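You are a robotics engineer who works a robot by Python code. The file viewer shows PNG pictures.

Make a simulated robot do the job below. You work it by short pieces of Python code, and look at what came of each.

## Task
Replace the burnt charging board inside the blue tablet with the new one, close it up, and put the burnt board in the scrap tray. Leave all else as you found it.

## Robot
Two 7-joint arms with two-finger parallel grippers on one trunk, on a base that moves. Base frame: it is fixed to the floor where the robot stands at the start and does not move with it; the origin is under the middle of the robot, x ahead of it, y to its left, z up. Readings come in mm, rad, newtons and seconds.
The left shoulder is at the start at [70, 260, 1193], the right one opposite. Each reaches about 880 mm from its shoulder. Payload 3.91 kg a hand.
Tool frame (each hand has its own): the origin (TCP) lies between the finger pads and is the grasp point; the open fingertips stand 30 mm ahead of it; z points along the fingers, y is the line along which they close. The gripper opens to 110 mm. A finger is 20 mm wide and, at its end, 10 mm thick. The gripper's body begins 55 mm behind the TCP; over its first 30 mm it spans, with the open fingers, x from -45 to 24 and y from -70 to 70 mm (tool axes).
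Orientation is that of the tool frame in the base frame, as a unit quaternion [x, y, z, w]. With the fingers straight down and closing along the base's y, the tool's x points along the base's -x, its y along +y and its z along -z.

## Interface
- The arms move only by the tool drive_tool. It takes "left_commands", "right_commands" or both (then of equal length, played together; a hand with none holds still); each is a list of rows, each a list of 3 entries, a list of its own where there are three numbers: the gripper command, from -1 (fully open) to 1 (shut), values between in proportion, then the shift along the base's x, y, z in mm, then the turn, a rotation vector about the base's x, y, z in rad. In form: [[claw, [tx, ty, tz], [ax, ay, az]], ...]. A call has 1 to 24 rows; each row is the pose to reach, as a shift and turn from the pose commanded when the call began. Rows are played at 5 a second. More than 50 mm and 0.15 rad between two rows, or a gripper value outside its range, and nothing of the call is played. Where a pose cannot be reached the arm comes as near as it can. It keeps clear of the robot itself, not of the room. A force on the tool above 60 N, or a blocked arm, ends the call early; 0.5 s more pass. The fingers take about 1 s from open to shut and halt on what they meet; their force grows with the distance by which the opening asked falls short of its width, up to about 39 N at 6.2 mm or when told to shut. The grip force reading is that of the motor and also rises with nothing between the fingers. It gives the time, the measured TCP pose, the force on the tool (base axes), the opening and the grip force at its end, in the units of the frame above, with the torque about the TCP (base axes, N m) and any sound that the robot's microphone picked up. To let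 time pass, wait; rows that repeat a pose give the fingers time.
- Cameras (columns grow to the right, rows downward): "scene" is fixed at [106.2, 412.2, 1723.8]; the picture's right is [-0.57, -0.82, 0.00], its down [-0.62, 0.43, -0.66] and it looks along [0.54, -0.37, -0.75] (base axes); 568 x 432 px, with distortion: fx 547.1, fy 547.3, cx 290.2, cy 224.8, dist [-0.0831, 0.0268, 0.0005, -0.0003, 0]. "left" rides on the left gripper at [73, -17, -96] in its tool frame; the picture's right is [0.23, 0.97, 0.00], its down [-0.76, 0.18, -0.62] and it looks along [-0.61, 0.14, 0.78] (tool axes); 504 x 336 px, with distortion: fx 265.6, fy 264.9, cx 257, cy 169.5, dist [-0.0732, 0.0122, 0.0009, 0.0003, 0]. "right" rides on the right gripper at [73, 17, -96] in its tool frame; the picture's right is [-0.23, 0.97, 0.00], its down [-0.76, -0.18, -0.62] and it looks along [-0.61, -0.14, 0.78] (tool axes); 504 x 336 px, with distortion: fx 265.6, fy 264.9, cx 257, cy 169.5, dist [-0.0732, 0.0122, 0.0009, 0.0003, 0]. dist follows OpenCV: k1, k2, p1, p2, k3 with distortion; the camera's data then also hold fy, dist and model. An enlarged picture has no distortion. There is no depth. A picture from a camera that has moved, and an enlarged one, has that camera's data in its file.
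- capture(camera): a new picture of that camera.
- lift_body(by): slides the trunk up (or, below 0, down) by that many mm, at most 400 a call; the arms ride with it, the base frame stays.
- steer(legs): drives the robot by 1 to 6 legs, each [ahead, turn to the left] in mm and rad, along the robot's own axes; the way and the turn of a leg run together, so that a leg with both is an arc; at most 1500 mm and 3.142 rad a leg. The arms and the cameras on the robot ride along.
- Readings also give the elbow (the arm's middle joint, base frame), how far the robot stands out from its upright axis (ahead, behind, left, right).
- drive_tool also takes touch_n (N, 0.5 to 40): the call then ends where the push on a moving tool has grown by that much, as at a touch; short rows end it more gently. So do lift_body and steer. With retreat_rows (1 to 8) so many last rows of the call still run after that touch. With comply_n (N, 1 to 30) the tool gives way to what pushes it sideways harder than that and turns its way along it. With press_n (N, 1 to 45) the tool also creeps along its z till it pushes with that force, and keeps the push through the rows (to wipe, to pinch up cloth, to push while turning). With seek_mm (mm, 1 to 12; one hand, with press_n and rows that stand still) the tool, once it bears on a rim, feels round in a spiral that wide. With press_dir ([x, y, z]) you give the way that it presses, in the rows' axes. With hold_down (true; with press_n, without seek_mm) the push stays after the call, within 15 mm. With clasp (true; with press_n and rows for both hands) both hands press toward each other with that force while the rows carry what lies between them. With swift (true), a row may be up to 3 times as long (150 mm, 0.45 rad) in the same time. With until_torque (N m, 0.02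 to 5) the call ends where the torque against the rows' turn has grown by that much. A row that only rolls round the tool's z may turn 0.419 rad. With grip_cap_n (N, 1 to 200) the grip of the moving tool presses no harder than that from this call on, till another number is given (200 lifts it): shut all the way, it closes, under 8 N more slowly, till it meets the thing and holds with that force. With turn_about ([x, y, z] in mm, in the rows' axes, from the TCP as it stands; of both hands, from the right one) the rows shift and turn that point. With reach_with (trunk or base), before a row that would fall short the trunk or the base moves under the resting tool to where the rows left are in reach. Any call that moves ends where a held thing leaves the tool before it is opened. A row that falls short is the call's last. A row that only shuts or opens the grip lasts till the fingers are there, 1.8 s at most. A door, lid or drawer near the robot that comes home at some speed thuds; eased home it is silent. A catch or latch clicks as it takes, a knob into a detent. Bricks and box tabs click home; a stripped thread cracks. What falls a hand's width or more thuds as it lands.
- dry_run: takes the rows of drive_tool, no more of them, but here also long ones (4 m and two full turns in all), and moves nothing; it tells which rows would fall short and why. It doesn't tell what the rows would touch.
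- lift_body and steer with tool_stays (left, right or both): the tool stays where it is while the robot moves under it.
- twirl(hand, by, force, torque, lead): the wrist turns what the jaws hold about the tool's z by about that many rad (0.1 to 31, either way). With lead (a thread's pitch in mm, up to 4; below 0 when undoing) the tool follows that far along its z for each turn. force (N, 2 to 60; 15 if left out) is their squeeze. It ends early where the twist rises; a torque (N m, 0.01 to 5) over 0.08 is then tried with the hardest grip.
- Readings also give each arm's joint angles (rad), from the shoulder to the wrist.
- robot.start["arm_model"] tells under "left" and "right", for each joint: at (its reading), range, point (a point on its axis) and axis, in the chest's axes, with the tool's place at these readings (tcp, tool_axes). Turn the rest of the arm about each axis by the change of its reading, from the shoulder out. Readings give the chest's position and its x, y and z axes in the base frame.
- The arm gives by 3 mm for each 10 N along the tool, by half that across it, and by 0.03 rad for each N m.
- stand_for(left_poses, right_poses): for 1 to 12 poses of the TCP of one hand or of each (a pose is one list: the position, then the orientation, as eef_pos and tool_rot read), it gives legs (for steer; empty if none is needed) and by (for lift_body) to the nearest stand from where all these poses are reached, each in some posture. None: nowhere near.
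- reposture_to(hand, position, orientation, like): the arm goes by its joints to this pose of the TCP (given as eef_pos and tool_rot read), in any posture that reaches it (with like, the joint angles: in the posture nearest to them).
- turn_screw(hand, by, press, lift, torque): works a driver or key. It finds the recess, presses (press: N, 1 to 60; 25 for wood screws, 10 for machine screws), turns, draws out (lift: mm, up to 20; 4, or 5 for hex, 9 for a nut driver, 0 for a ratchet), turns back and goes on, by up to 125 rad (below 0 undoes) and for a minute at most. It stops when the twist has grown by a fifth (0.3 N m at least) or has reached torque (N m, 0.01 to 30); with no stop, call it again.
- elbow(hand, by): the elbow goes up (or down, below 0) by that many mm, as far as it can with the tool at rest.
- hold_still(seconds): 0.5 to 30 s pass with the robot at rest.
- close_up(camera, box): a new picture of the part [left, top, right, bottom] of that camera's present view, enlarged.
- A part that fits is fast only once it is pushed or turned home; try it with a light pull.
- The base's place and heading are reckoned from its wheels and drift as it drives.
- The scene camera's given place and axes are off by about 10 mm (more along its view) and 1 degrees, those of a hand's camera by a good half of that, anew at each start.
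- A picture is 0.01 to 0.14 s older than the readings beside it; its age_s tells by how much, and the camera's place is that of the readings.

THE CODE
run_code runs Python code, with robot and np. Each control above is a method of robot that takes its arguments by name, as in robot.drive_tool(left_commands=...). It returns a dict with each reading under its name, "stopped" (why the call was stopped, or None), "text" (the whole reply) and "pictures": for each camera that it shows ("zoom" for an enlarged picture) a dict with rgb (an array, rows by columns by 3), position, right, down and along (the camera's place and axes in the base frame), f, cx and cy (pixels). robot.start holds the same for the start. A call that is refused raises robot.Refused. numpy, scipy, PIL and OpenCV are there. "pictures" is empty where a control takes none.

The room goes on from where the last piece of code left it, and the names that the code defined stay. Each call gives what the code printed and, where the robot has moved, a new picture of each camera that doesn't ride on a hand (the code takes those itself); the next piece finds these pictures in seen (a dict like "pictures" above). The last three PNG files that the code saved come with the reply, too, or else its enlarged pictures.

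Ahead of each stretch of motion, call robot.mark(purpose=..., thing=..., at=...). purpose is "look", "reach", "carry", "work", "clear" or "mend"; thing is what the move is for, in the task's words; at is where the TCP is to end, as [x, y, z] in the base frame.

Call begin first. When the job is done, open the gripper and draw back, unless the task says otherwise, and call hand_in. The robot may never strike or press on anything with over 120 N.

Request:
begin()

```text
The code runs in /workdir/runs/start0.
t: 0.0
left_eef_pos: [480.8, 417.7, 1057.3]
left_tool_rot: [0.0, 1.0, 0.0, 0.0]
left_ft_force: [0.0, 0.3, 0.3]
left_ft_torque: [-0.02, 0.0, 0.01]
left_width: 109.8
left_grasp_force: 0.1
left_joint angles: [-0.698, 2.344, 0.609, 1.888, -1.145, 0.457, 2.475]
left_elbow: [268.0, 520.2, 1390.3]
right_eef_pos: [382.7, -50.8, 1185.4]
right_tool_rot: [0.0, 1.0, 0.001, 0.0]
right_ft_force: [0.3, -0.4, 0.3]
right_ft_torque: [0.0, -0.01, -0.01]
right_width: 110.0
right_grasp_force: 0.0
right_joint angles: [2.258, 0.182, -1.497, 1.967, -1.459, 0.696, -2.861]
right_elbow: [358.6, -299.9, 1435.1]
trunk travel left (down, up): [-703.0, 237.0]
robot x, y, heading: [-2.6, -0.5, 0.001]
stands out: [534.0, 284.0, 603.0, 360.0]
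chest position: [0.6, 0.4, 1191.3]
chest axes: [[1.0, 0.0, -0.0002], [0.0, 1.0, -0.0002], [0.0002, 0.0002, 1.0]]
at 0 s; pictures: scene
```

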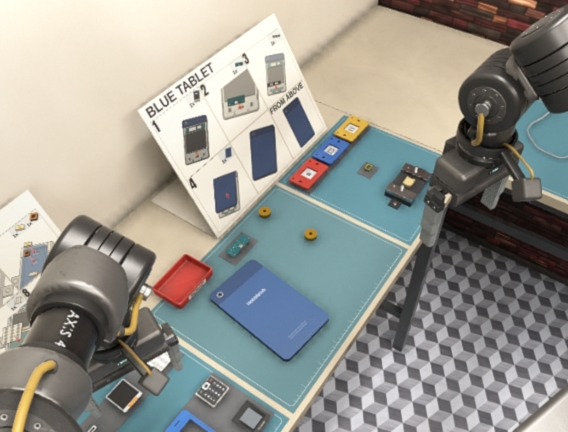

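```python
print(robot.start.keys())
print(robot.start['text'])
from PIL import Image
def save(p,name,scale=1):
    im=Image.fromarray(np.asarray(p['rgb']).astype(np.uint8))
    if scale!=1: im=im.resize((int(im.width*scale),int(im.height*scale)),Image.LANCZOS)
    im.save(name)
r=robot.close_up(camera='scene',box=[130,0,340,240]); print(r['text']); z=r['pictures']; print(z.keys()); print({k:(v if k!='rgb' else v.shape) for k,v in z['zoom'].items()})
save(z['zoom'],'a.png')
r=robot.close_up(camera='scene',box=[140,190,350,380]); save(r['pictures']['zoom'],'b.png')
```

```text
dict_keys(['stopped', 'text', 't', 'left_eef_pos', 'left_tool_rot', 'left_ft_force', 'left_ft_torque', 'left_width', 'left_grasp_force', 'left_joint angles', 'left_elbow', 'right_eef_pos', 'right_tool_rot', 'right_ft_force', 'right_ft_torque', 'right_width', 'right_grasp_force', 'right_joint angles', 'right_elbow', 'trunk travel left (down, up)', 'robot x, y, heading', 'stands out', 'chest position', 'chest axes', 'pictures', 'arm_model'])
t: 0.0
left_eef_pos: [480.8, 417.7, 1057.3]
left_tool_rot: [0.0, 1.0, 0.0, 0.0]
left_ft_force: [0.0, 0.3, 0.3]
left_ft_torque: [-0.02, 0.0, 0.01]
left_width: 109.8
left_grasp_force: 0.1
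left_joint angles: [-0.698, 2.344, 0.609, 1.888, -1.145, 0.457, 2.475]
left_elbow: [268.0, 520.2, 1390.3]
right_eef_pos: [382.7, -50.8, 1185.4]
right_tool_rot: [0.0, 1.0, 0.001, 0.0]
right_ft_force: [0.3, -0.4, 0.3]
right_ft_torque: [0.0, -0.01, -0.01]
right_width: 110.0
right_grasp_force: 0.0
right_joint angles: [2.258, 0.182, -1.497, 1.967, -1.459, 0.696, -2.861]
right_elbow: [358.6, -299.9, 1435.1]
trunk travel left (down, up): [-703.0, 237.0]
robot x, y, heading: [-2.6, -0.5, 0.001]
stands out: [534.0, 284.0, 603.0, 360.0]
chest position: [0.6, 0.4, 1191.3]
chest axes: [[1.0, 0.0, -0.0002], [0.0, 1.0, -0.0002], [0.0002, 0.0002, 1.0]]
1.77 times; it has an f, cx and cy of its own
dict_keys(['zoom'])
{'position': array([ 106.2,  412.2, 1723.8]), 'right': array([-0.5681, -0.823 ,  0.    ]), 'down': array([-0.621 ,  0.4287, -0.6561]), 'along': array([ 0.54  , -0.3728, -0.7546]), 'f': 970.2, 'cx': 384.1, 'cy': 406.8, 'age_s': 0.087, 'rgb': (434, 568, 3)}
at 0 s; pictures: a.png, b.png
```

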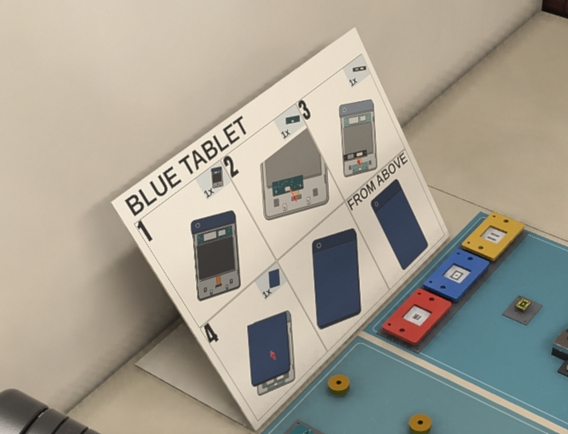

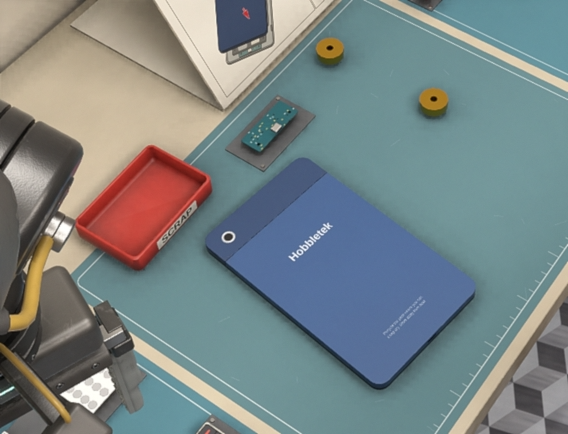

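```python
def zoom(cam,box,name,scale=1):
    r=robot.close_up(camera=cam,box=box); p=r['pictures']['zoom']; save(p,name,scale); print(r['text']); return p
p1=zoom('scene',[150,85,245,175],'a.png',1.6)
p2=zoom('scene',[200,55,280,125],'b.png',1.6)
p3=zoom('scene',[235,25,320,105],'c.png',1.6)
```

```text
4.74 times; it has an f, cx and cy of its own
6.07 times; it has an f, cx and cy of its own
5.30 times; it has an f, cx and cy of its own
at 0 s; pictures: a.png, b.png, c.png
```

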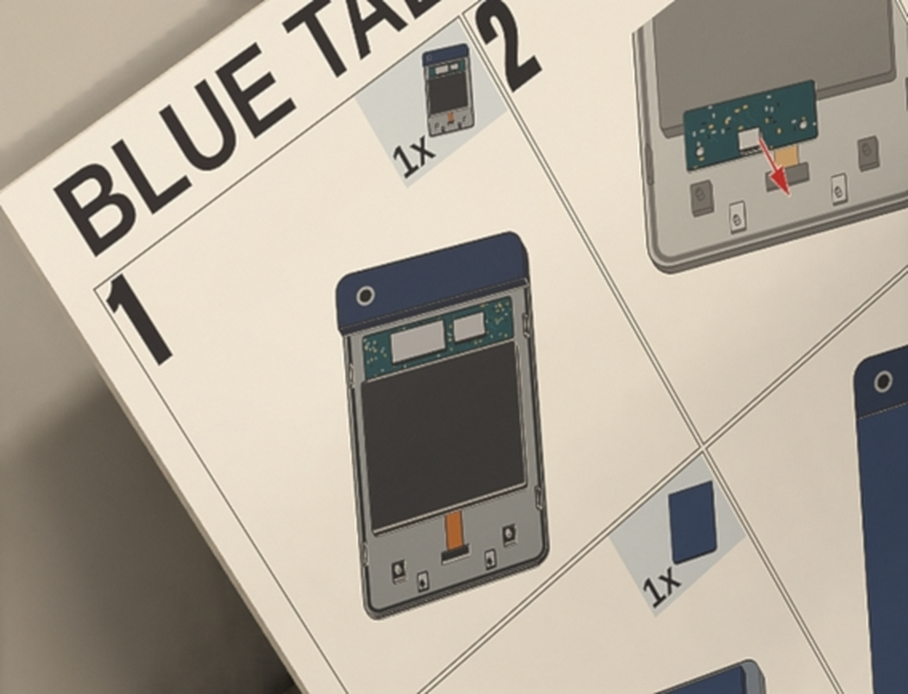

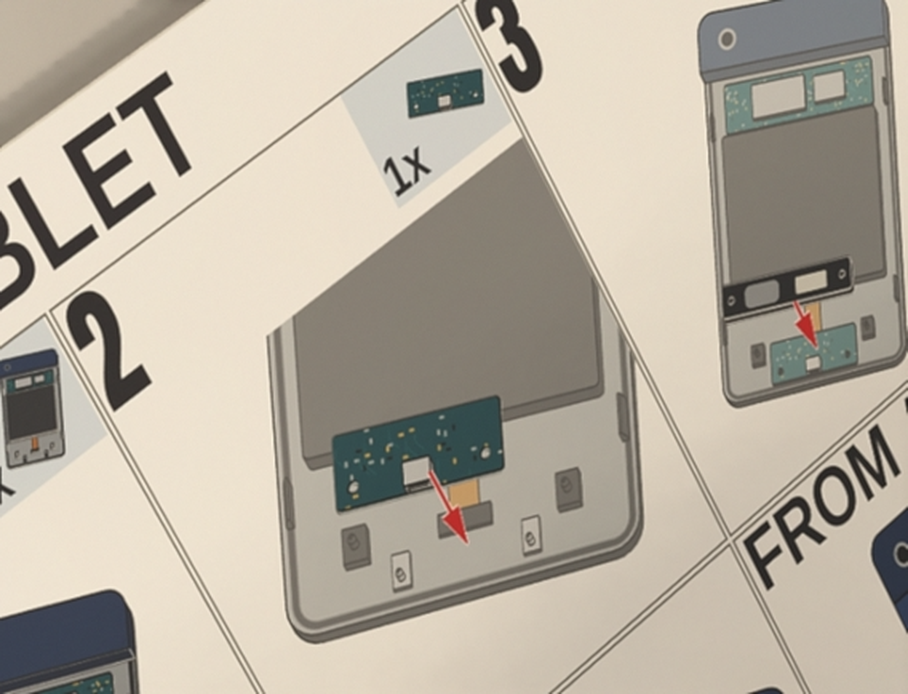

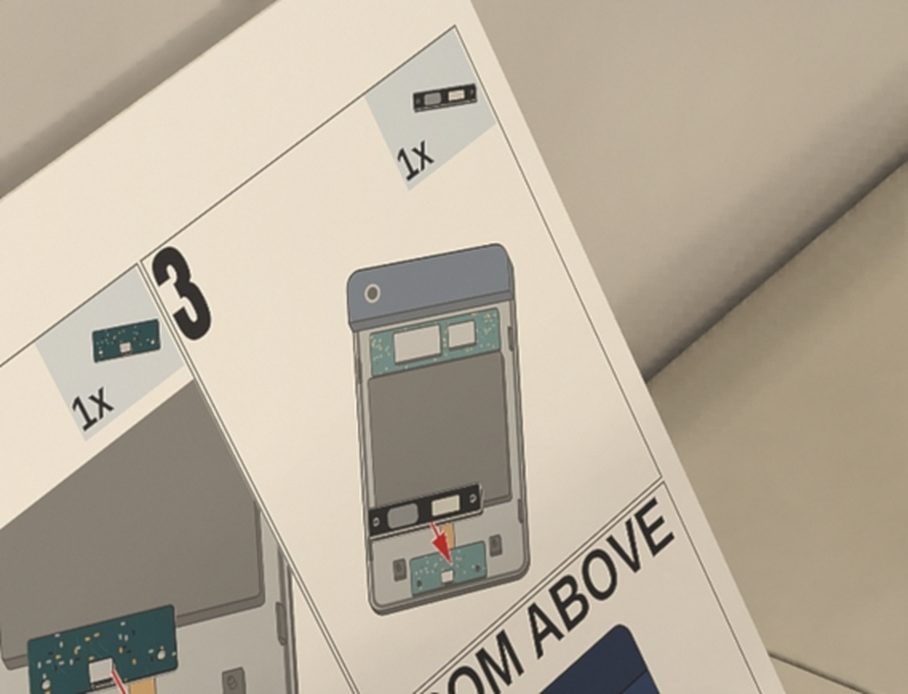

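```python
p4=zoom('scene',[185,140,275,225],'a.png',1.6)
pl=robot.capture(camera='left')['pictures']['left']; save(pl,'b.png',2)
pr=robot.capture(camera='right')['pictures']['right']; save(pr,'c.png',2)
print({k:(v if k!='rgb' else v.shape) for k,v in pl.items()})
print({k:(v if k!='rgb' else v.shape) for k,v in pr.items()})
```

```text
5.08 times; it has an f, cx and cy of its own
{'position': array([ 407.9,  400.7, 1151.6]), 'right': array([-2.271e-01,  9.738e-01, -2.000e-04]), 'down': array([0.762 , 0.1778, 0.6226]), 'along': array([ 0.6064,  0.1411, -0.7825]), 'f': 265.6, 'cx': 257.0, 'cy': 169.5, 'fy': 264.9, 'dist': array([-0.0732,  0.0122,  0.0009,  0.0003,  0.    ]), 'model': 'radial', 'age_s': 0.044, 'rgb': (336, 504, 3)}
{'position': array([ 310.8,  -34.1, 1280.8]), 'right': array([2.252e-01, 9.743e-01, 3.000e-04]), 'down': array([ 0.7615, -0.1762,  0.6237]), 'along': array([ 0.6077, -0.1403, -0.7817]), 'f': 265.6, 'cx': 257.0, 'cy': 169.5, 'fy': 264.9, 'dist': array([-0.0732,  0.0122,  0.0009,  0.0003,  0.    ]), 'model': 'radial', 'age_s': 0.054, 'rgb': (336, 504, 3)}
at 0 s; pictures: a.png, b.png, c.png
```

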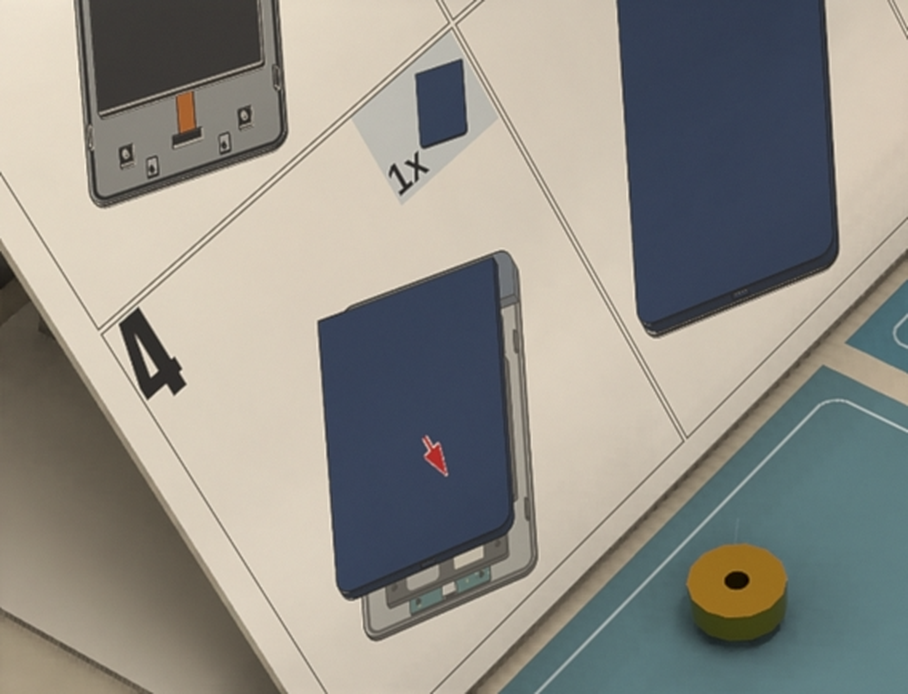

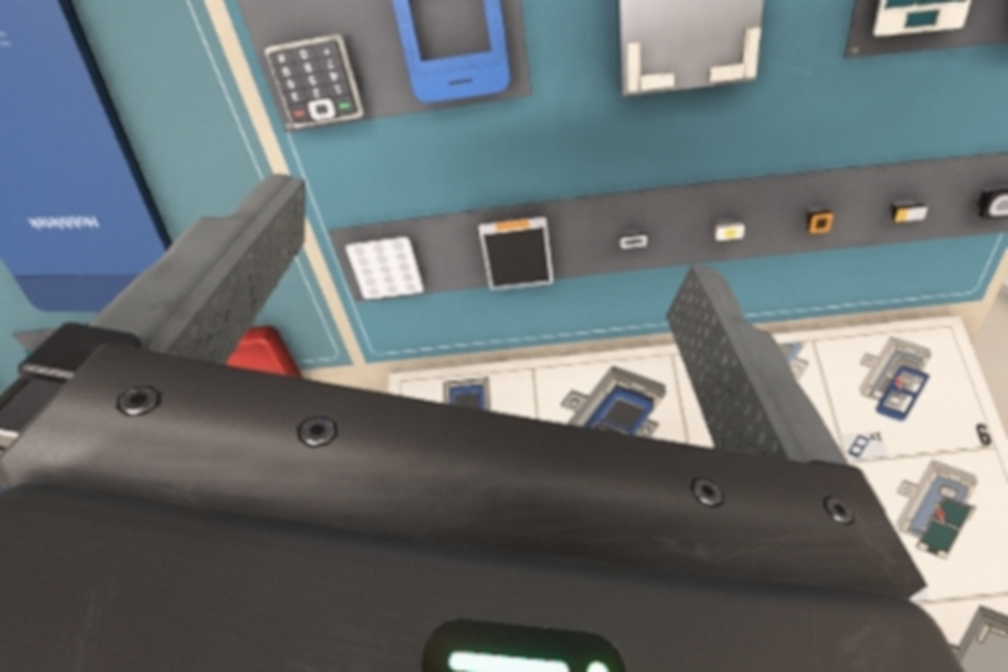

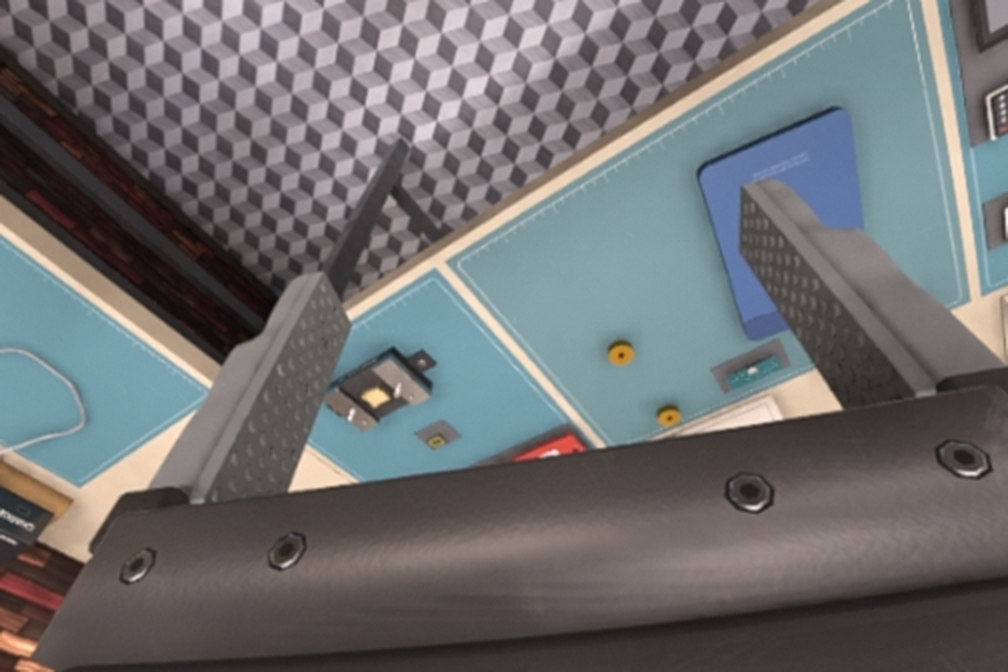

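```python
za=zoom('scene',[200,250,340,370],'a.png',1.8)
zb=zoom('scene',[210,195,330,270],'b.png',1.8)
zc=zoom('right',[330,35,450,135],'c.png',1.8)
for p in (za,zb,zc): print({k:(v if k!='rgb' else v.shape) for k,v in p.items()})
```

```text
3.59 times; it has an f, cx and cy of its own
4.73 times; it has an f, cx and cy of its own
3.07 times; it has an f, cx and cy of its own
{'position': array([ 106.2,  412.2, 1723.8]), 'right': array([-0.5681, -0.823 ,  0.    ]), 'down': array([-0.621 ,  0.4287, -0.6561]), 'along': array([ 0.54  , -0.3728, -0.7546]), 'f': 1961.8, 'cx': 357.0, 'cy': -90.4, 'age_s': 0.087, 'rgb': (434, 568, 3)}
{'position': array([ 106.2,  412.2, 1723.8]), 'right': array([-0.5681, -0.823 ,  0.    ]), 'down': array([-0.621 ,  0.4287, -0.6561]), 'along': array([ 0.54  , -0.3728, -0.7546]), 'f': 2585.9, 'cx': 379.6, 'cy': 180.4, 'age_s': 0.087, 'rgb': (434, 568, 3)}
{'position': array([ 310.8,  -34.1, 1280.8]), 'right': array([2.252e-01, 9.743e-01, 3.000e-04]), 'down': array([ 0.7615, -0.1762,  0.6237]), 'along': array([ 0.6077, -0.1403, -0.7817]), 'f': 814.5, 'cx': -174.1, 'cy': 438.4, 'age_s': 0.054, 'rgb': (332, 504, 3)}
at 0 s; pictures: a.png, b.png, c.png
```

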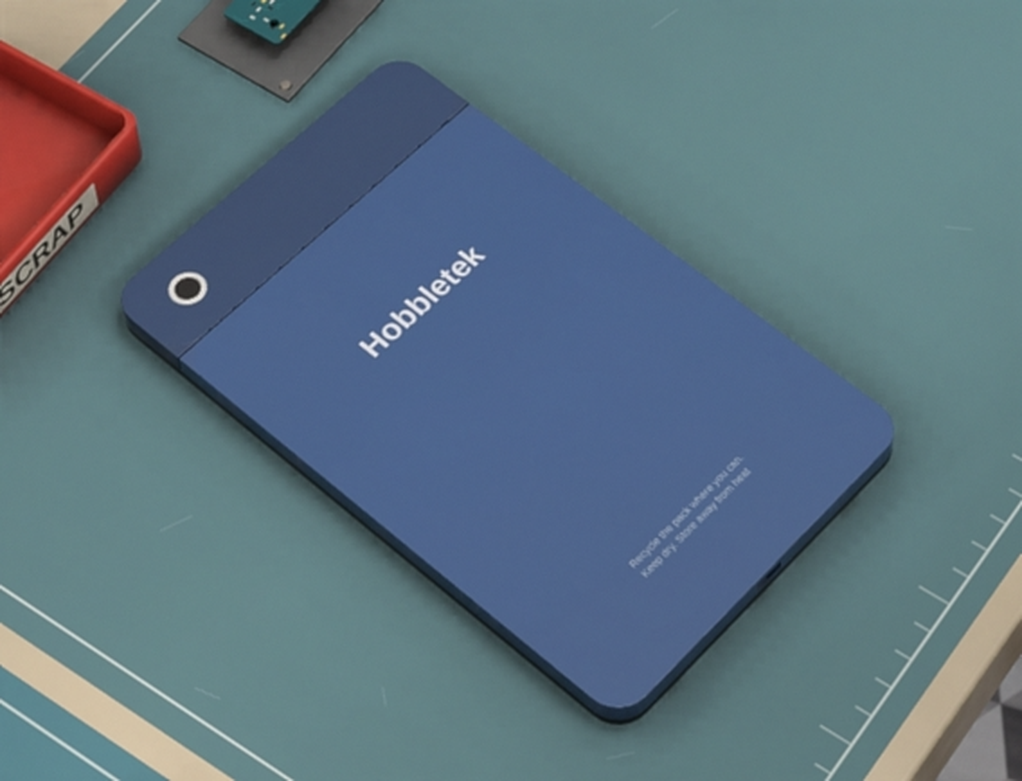

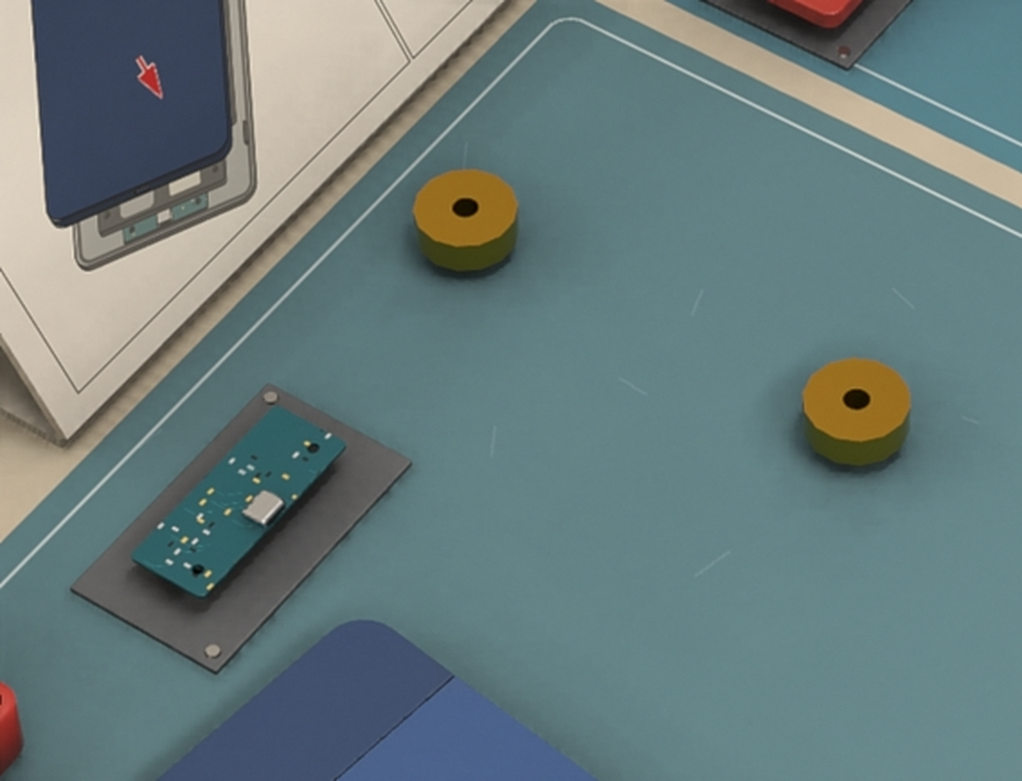

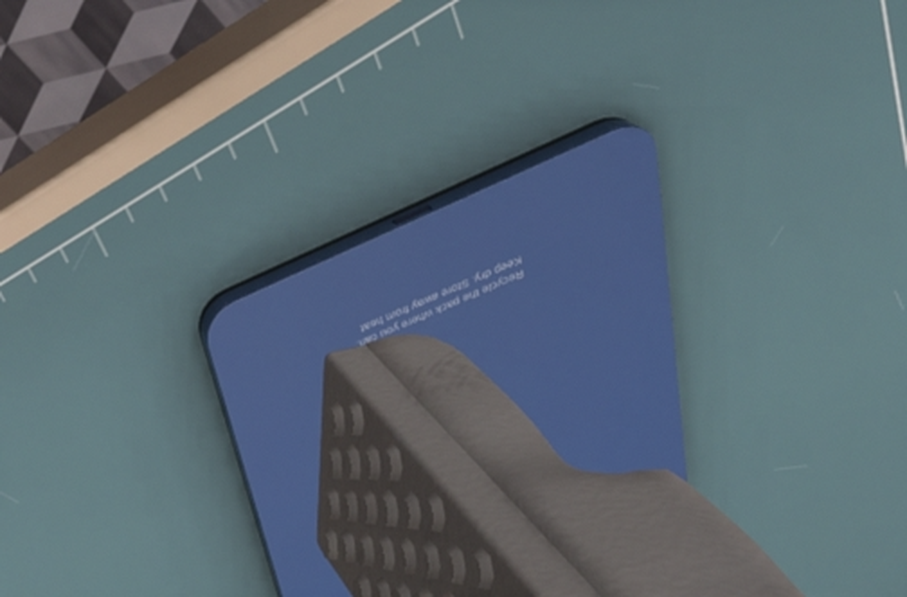

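```python
import cv2
from scipy.spatial.transform import Rotation as Rot
np.set_printoptions(precision=2,suppress=True,linewidth=150)
def ray(p,u,v,s=1):
    # u,v in pixels of picture saved with scale s
    u=(u+0.5)/s-0.5; v=(v+0.5)/s-0.5
    if 'dist' in p and p['dist'] is not None:
        K=np.array([[p['f'],0,p['cx']],[0,p.get('fy',p['f']),p['cy']],[0,0,1.]])
        x,y=cv2.undistortPoints(np.array([[[u,v]]],float),K,np.array(p['dist'],float))[0,0]
    else:
        x=(u-p['cx'])/p['f']; y=(v-p['cy'])/p['f']
    d=np.array(p['along'])+x*np.array(p['right'])+y*np.array(p['down'])
    return np.array(p['position'],float), d/np.linalg.norm(d)
def tri(*rays):
    A=np.zeros((3,3));b=np.zeros(3)
    for o,d in rays:
        M=np.eye(3)-np.outer(d,d);A+=M;b+=M@o
    X=np.linalg.solve(A,b)
    return X,[round(float(np.linalg.norm(np.cross(X-o,d))),2) for o,d in rays]
def onz(p,u,v,z,s=1):
    o,d=ray(p,u,v,s); return o+d*(z-o[2])/d[2]
def proj(p,X,s=1):
    X=np.array(X,float)-p['position']; c=np.array([X@p['right'],X@p['down'],X@p['along']])
    x,y=c[0]/c[2],c[1]/c[2]
    if 'dist' in p:
        k1,k2,p1,p2,k3=p['dist'];r2=x*x+y*y;f=1+k1*r2+k2*r2*r2
        x,y=x*f+2*p1*x*y+p2*(r2+2*x*x),y*f+p1*(r2+2*y*y)+2*p2*x*y
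    return np.array([(p['f']*x+p['cx']+.5)*s-.5,(p.get('fy',p['f'])*y+p['cy']+.5)*s-.5])
zd=zoom('right',[290,150,410,230],'a.png',2)
ze=zoom('left',[0,0,180,190],'b.png',2)
print(tri(ray(zb,465,207,1.8),ray(pr,669,417,2)))
print(tri(ray(zb,856,399,1.8),ray(pr,621,355,2)))
print(tri(ray(za,773,570,1.8),ray(zc,413,215,1.8)))
print(tri(ray(za,423,301,1.8),ray(pl,63,222,2)))
```

```text
4.03 times; it has an f, cx and cy of its own
1.59 times; it has an f, cx and cy of its own
(array([750.39,  30.48, 900.7 ]), [4.63, 4.63])
(array([647.2 , -10.05, 905.26]), [3.26, 3.26])
(array([468.81, 120.18, 895.94]), [0.15, 0.15])
(array([630.23, 129.5 , 827.94]), [2.01, 2.01])
at 0 s; pictures: a.png, b.png
```

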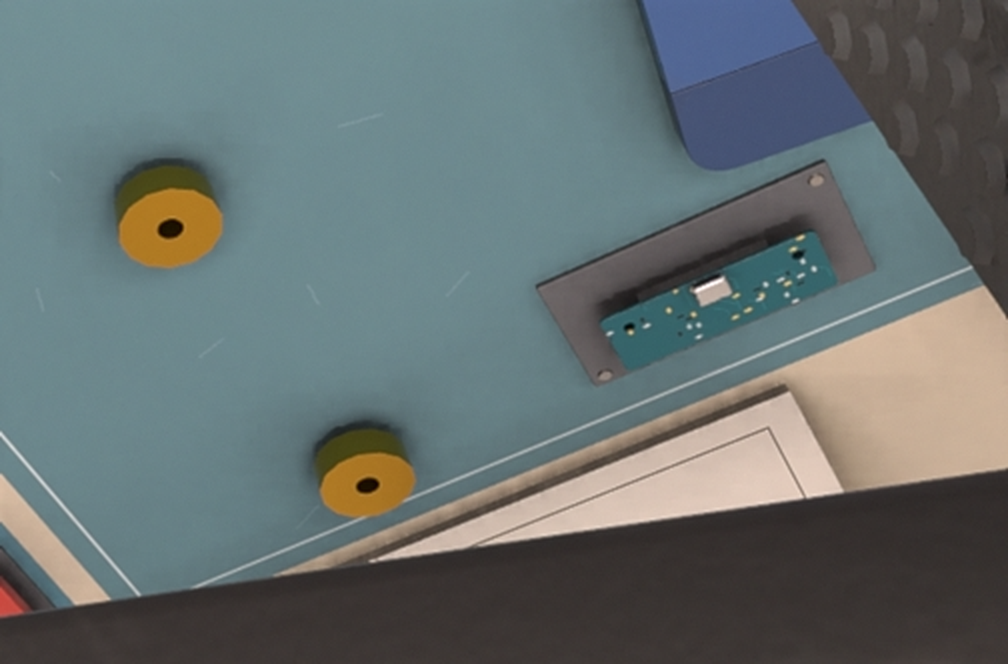

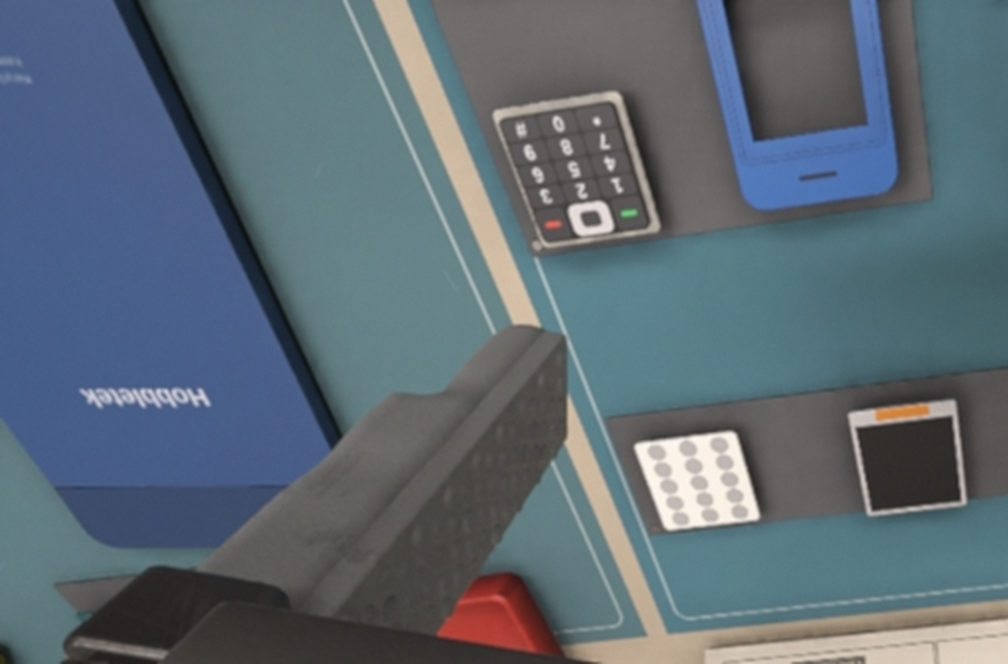

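```python
print(tri(ray(ze,57,486,2),ray(zd,672,93,2)))
print(tri(ray(ze,55,583,2),ray(zd,537,287,2)))
print(tri(ray(ze,57,486,2),ray(zd,672,93,2),ray(za,469,104,1.8)))
for z in (880,890,900):
    print(z)
    for nm,(u,v) in dict(seamR=(469,104),seamL=(180,358),port=(770,562)).items():
        print(nm,onz(za,u,v,z,1.8))
```

```text
(array([656.23, 114.76, 867.47]), [4.35, 4.35])
(array([720.45,  85.55, 858.75]), [5.07, 5.07])
(array([655.02, 107.82, 871.55]), [9.95, 6.25, 12.66])
880
seamR [653.1   97.47 880.  ]
seamL [624.59 212.25 880.  ]
port [478.38 113.78 880.  ]
890
seamR [646.62 101.2  890.  ]
seamL [618.45 214.62 890.  ]
port [473.96 117.32 890.  ]
900
seamR [640.14 104.93 900.  ]
seamL [612.3  216.99 900.  ]
port [469.55 120.86 900.  ]
at 0 s; pictures: none, as the robot has not moved
```

```python
ps=robot.capture(camera='scene')['pictures']['scene']
# high res mosaic of the sheet in undistorted normalised coordinates
def mosaic(cam,box,zoomf=6):
    l,t,r_,b=box; W,H=(568,432) if cam=='scene' else (504,336)
    w,h=W/zoomf*0.95,H/zoomf*0.95
    tiles=[]
    y=t
    while y<b:
        x=l
        while x<r_:
            bx=[x,y,min(x+w,W),min(y+h,H)]
            tiles.append(robot.close_up(camera=cam,box=[float(v) for v in bx])['pictures']['zoom'])
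            x+=w*0.9
        y+=h*0.9
    return tiles
tiles=mosaic('scene',[130,5,335,240])
print(len(tiles))
z0=robot.close_up(camera='scene',box=[130,0,340,240])['pictures']['zoom']
def norm(p,u,v): return [(u-p['cx'])/p['f'],(v-p['cy'])/p['f']]
src=np.array([norm(z0,111,202),norm(z0,355,28),norm(z0,449,244),norm(z0,256,431)],np.float32)
W,H=1500,1100
Hm=cv2.getPerspectiveTransform(np.array([[0,0],[W,0],[W,H],[0,H]],np.float32),src)
out=np.zeros((H,W,3),np.uint8)
for p in tiles:
    K=np.array([[p['f'],0,p['cx']],[0,p['f'],p['cy']],[0,0,1]])
    im=cv2.warpPerspective(p['rgb'].astype(np.uint8),K@Hm,(W,H),flags=cv2.INTER_CUBIC|cv2.WARP_INVERSE_MAP)
    m=np.zeros(p['rgb'].shape[:2],np.uint8);m[3:-3,3:-3]=255
    m=cv2.warpPerspective(m,K@Hm,(W,H),flags=cv2.INTER_NEAREST|cv2.WARP_INVERSE_MAP)
    out[m>0]=im[m>0]
Image.fromarray(out).save('a.png')
```

```text
12
at 0 s; pictures: a.png
```

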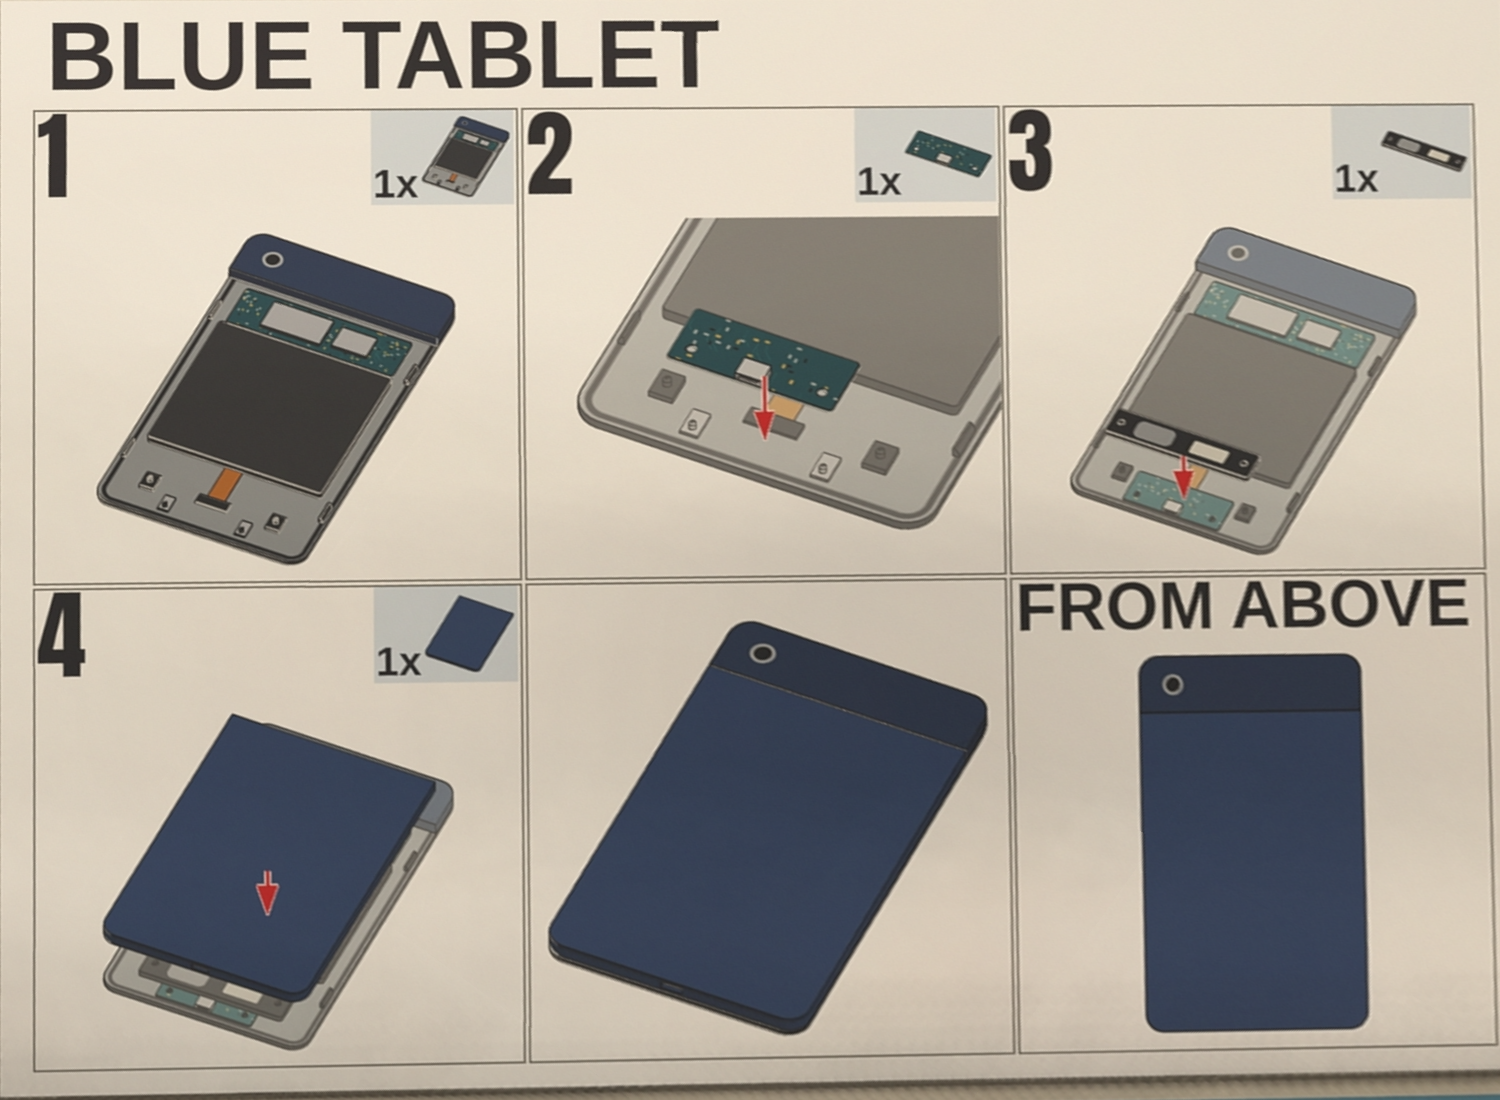

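```python
def ortho(p,z,x0,x1,y0,y1,res=4,interp=cv2.INTER_CUBIC):
    # picture seen from above: up = +x, right = -y
    xs=x1-(np.arange(int((x1-x0)*res))+.5)/res; ys=y1-(np.arange(int((y1-y0)*res))+.5)/res
    Y,X=np.meshgrid(ys,xs)
    P=np.stack([X,Y,np.full_like(X,z)],-1)-p['position']
    cz=P@p['along'];x=P@p['right']/cz;y=P@p['down']/cz
    if 'dist' in p:
        k1,k2,p1,p2,k3=p['dist'];r2=x*x+y*y;f=1+k1*r2+k2*r2*r2
        x,y=x*f+2*p1*x*y+p2*(r2+2*x*x),y*f+p1*(r2+2*y*y)+2*p2*x*y
    u=p['f']*x+p['cx'];v=p.get('fy',p['f'])*y+p['cy']
    u[cz<=0]=-1e4
    return cv2.remap(p['rgb'].astype(np.uint8),u.astype(np.float32),v.astype(np.float32),interp)
zs=robot.close_up(camera='scene',box=[130,170,430,420])['pictures']['zoom']
zr=robot.close_up(camera='right',box=[210,0,504,230])['pictures']['zoom']
Image.fromarray(ortho(zs,875,400,820,-140,340,2)).save('a.png')
Image.fromarray(ortho(zr,875,400,820,-140,340,2)).save('b.png')
Image.fromarray(ortho(ze,875,400,820,-140,340,2)).save('c.png')
```

```text
at 0 s; pictures: a.png, b.png, c.png
```

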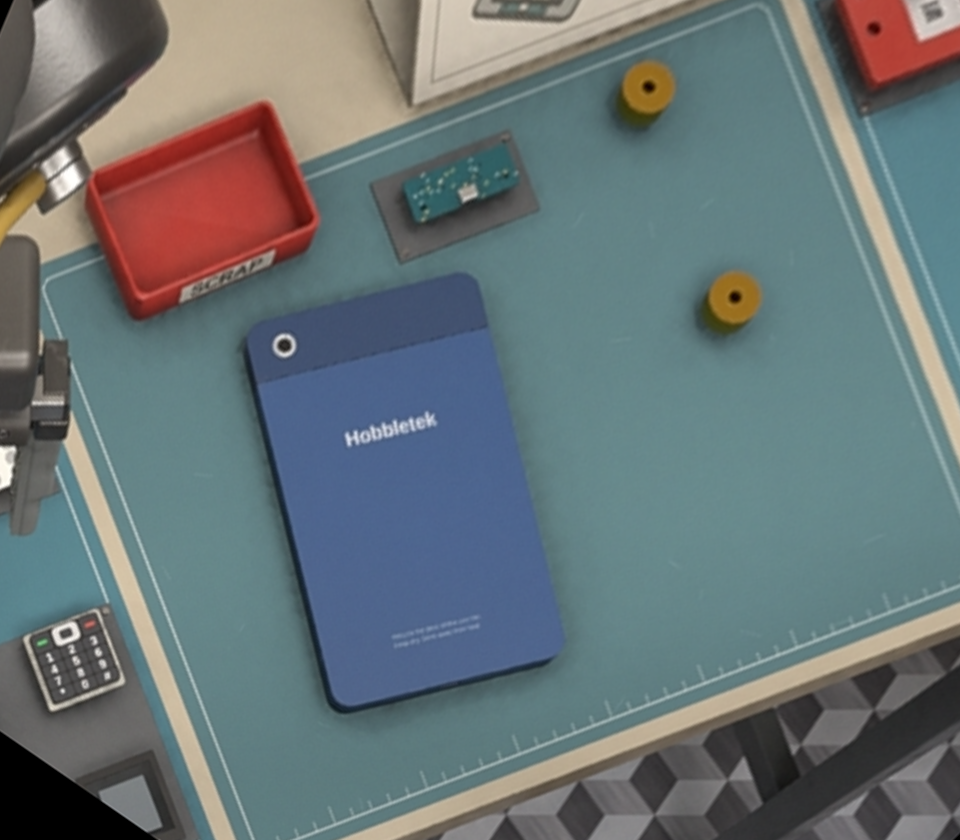

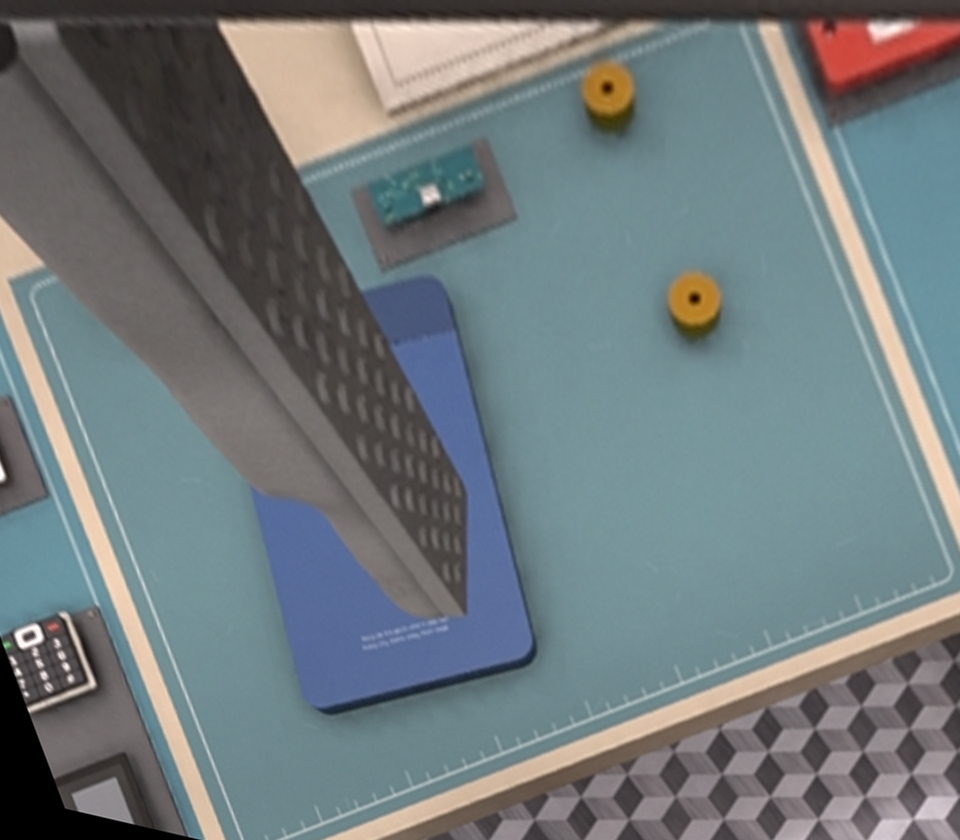

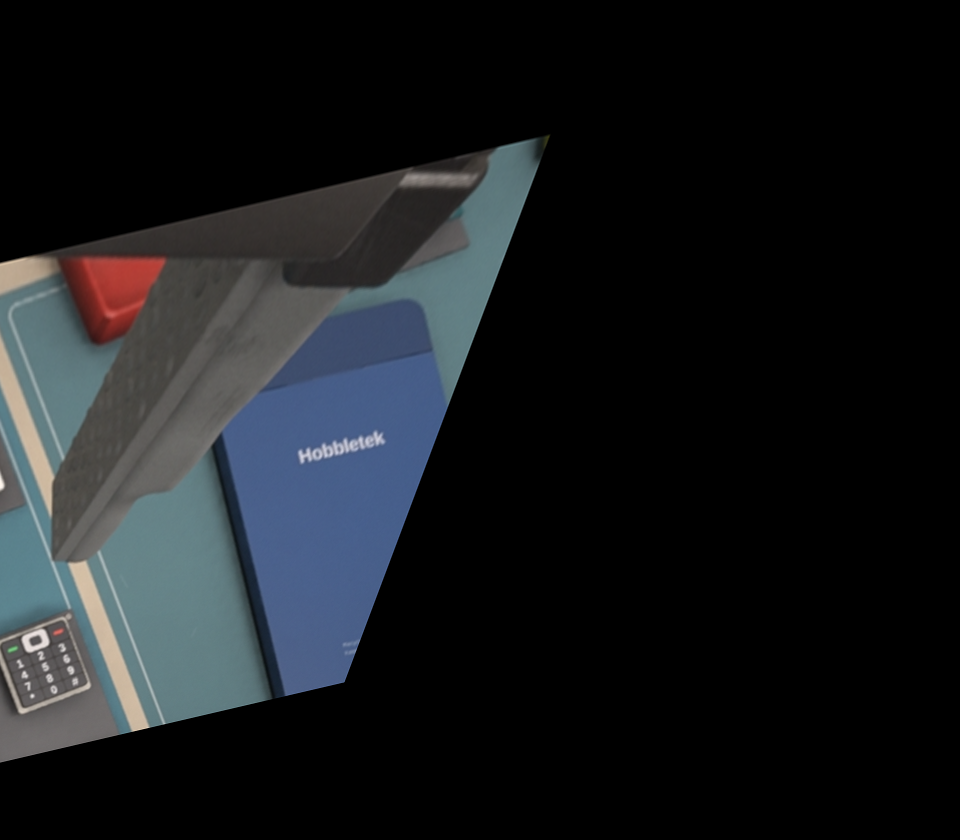

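```python
q1=zoom('scene',[262,305,342,365],'a.png',2.2)
q2=zoom('right',[345,45,425,98],'b.png',2.4)
q3=zoom('right',[295,165,355,220],'c.png',2.4)
```

```text
7.06 times; it has an f, cx and cy of its own
5.71 times; it has an f, cx and cy of its own
5.95 times; it has an f, cx and cy of its own
at 0 s; pictures: a.png, b.png, c.png
```

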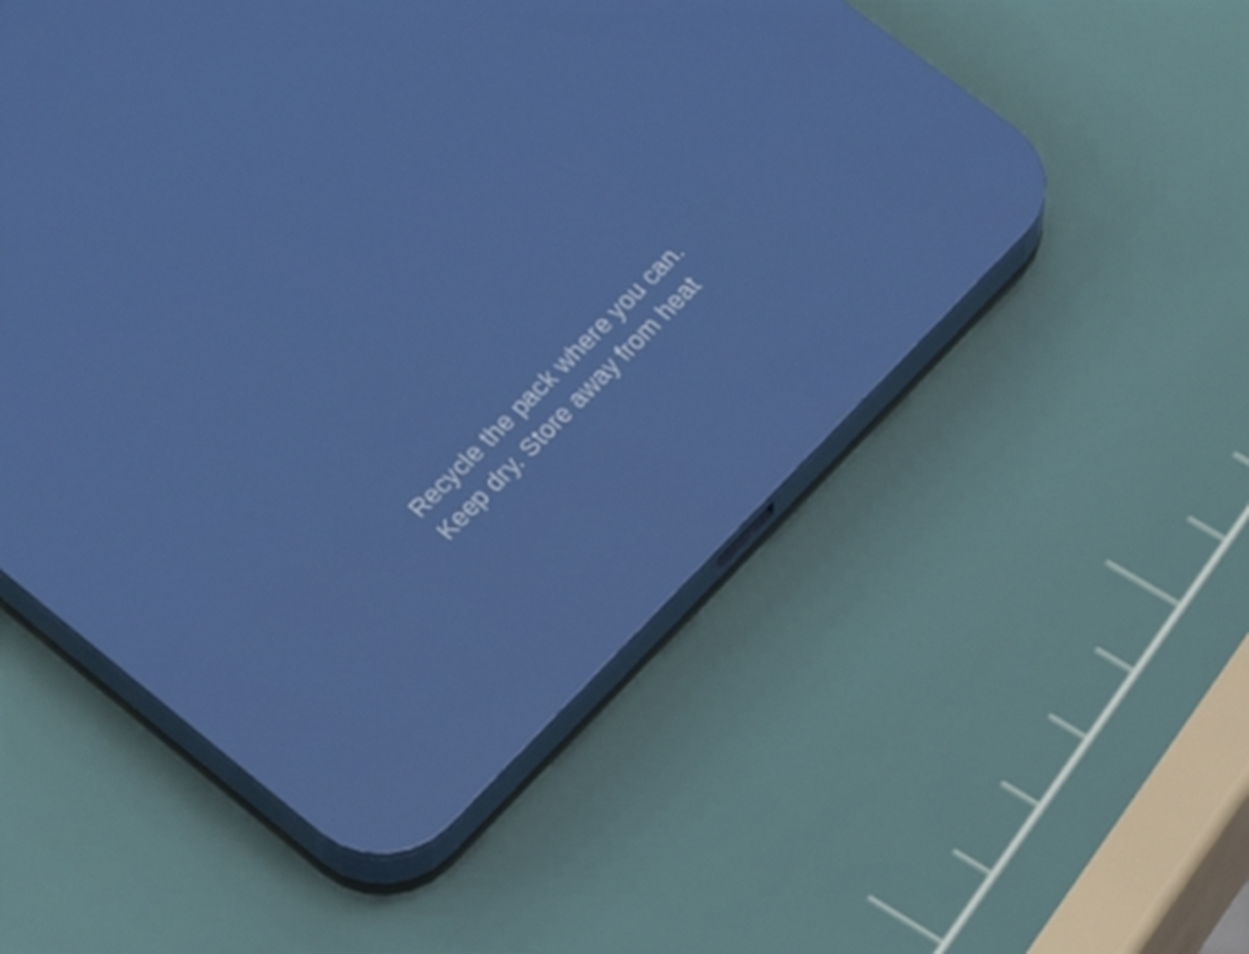

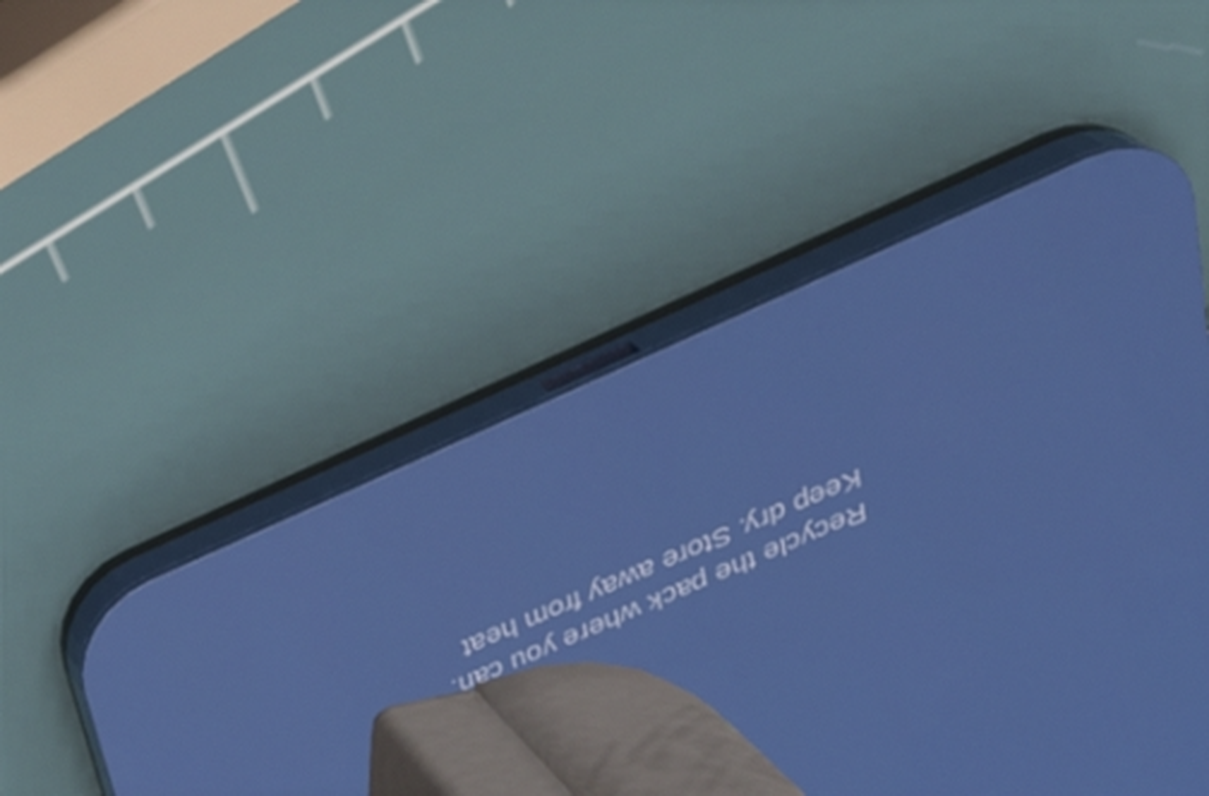

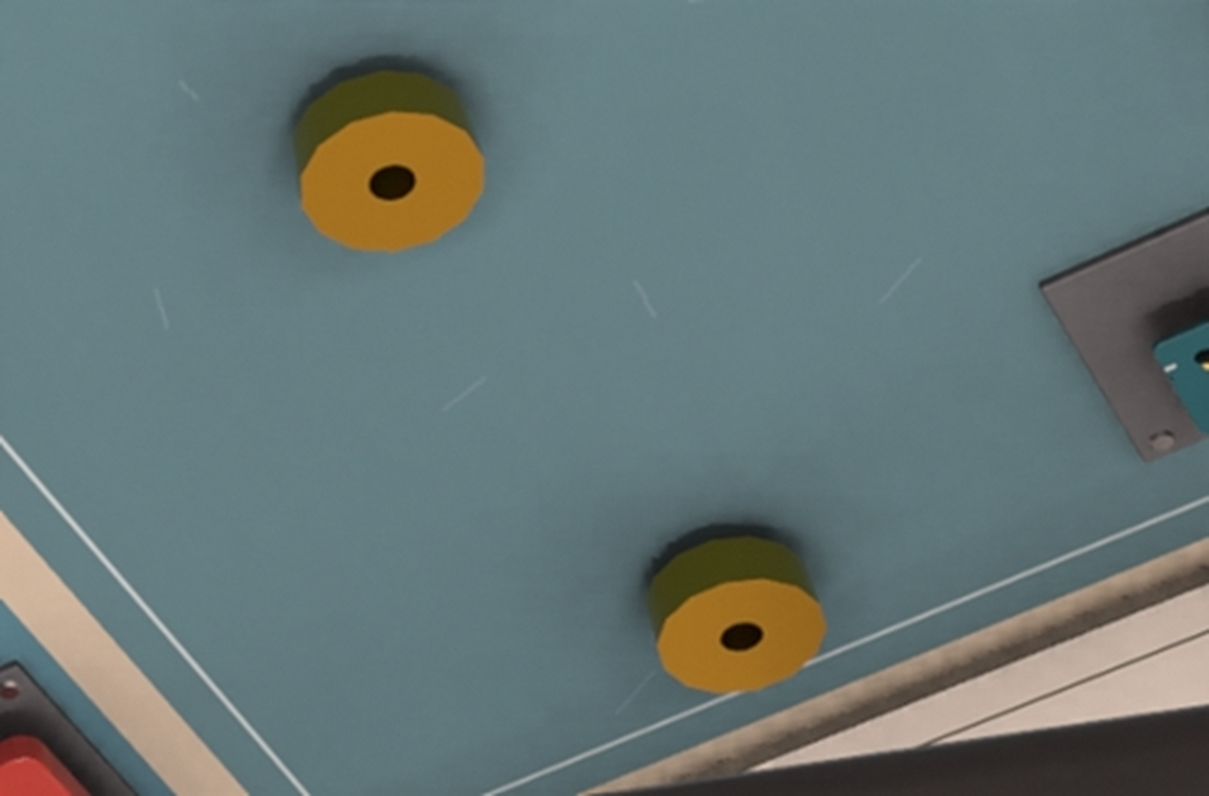

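```python
def sheet(x0,y0,x1,y1,s):
    W2,H2=int((x1-x0)*s),int((y1-y0)*s)
    A=np.array([[1/s,0,x0],[0,1/s,y0],[0,0,1]])
    out=np.zeros((H2,W2,3),np.uint8)
    for p in tiles:
        K=np.array([[p['f'],0,p['cx']],[0,p['f'],p['cy']],[0,0,1]])
        im=cv2.warpPerspective(p['rgb'].astype(np.uint8),K@Hm@A,(W2,H2),flags=cv2.INTER_CUBIC|cv2.WARP_INVERSE_MAP)
        m=np.zeros(p['rgb'].shape[:2],np.uint8);m[3:-3,3:-3]=255
        m=cv2.warpPerspective(m,K@Hm@A,(W2,H2),flags=cv2.INTER_NEAREST|cv2.WARP_INVERSE_MAP)
        out[m>0]=im[m>0]
    return Image.fromarray(out)
sheet(80,220,470,580,3).save('a.png')
sheet(80,690,470,1060,3).save('b.png')
sheet(560,210,1010,540,2.6).save('c.png')
```

```text
at 0 s; pictures: a.png, b.png, c.png
```

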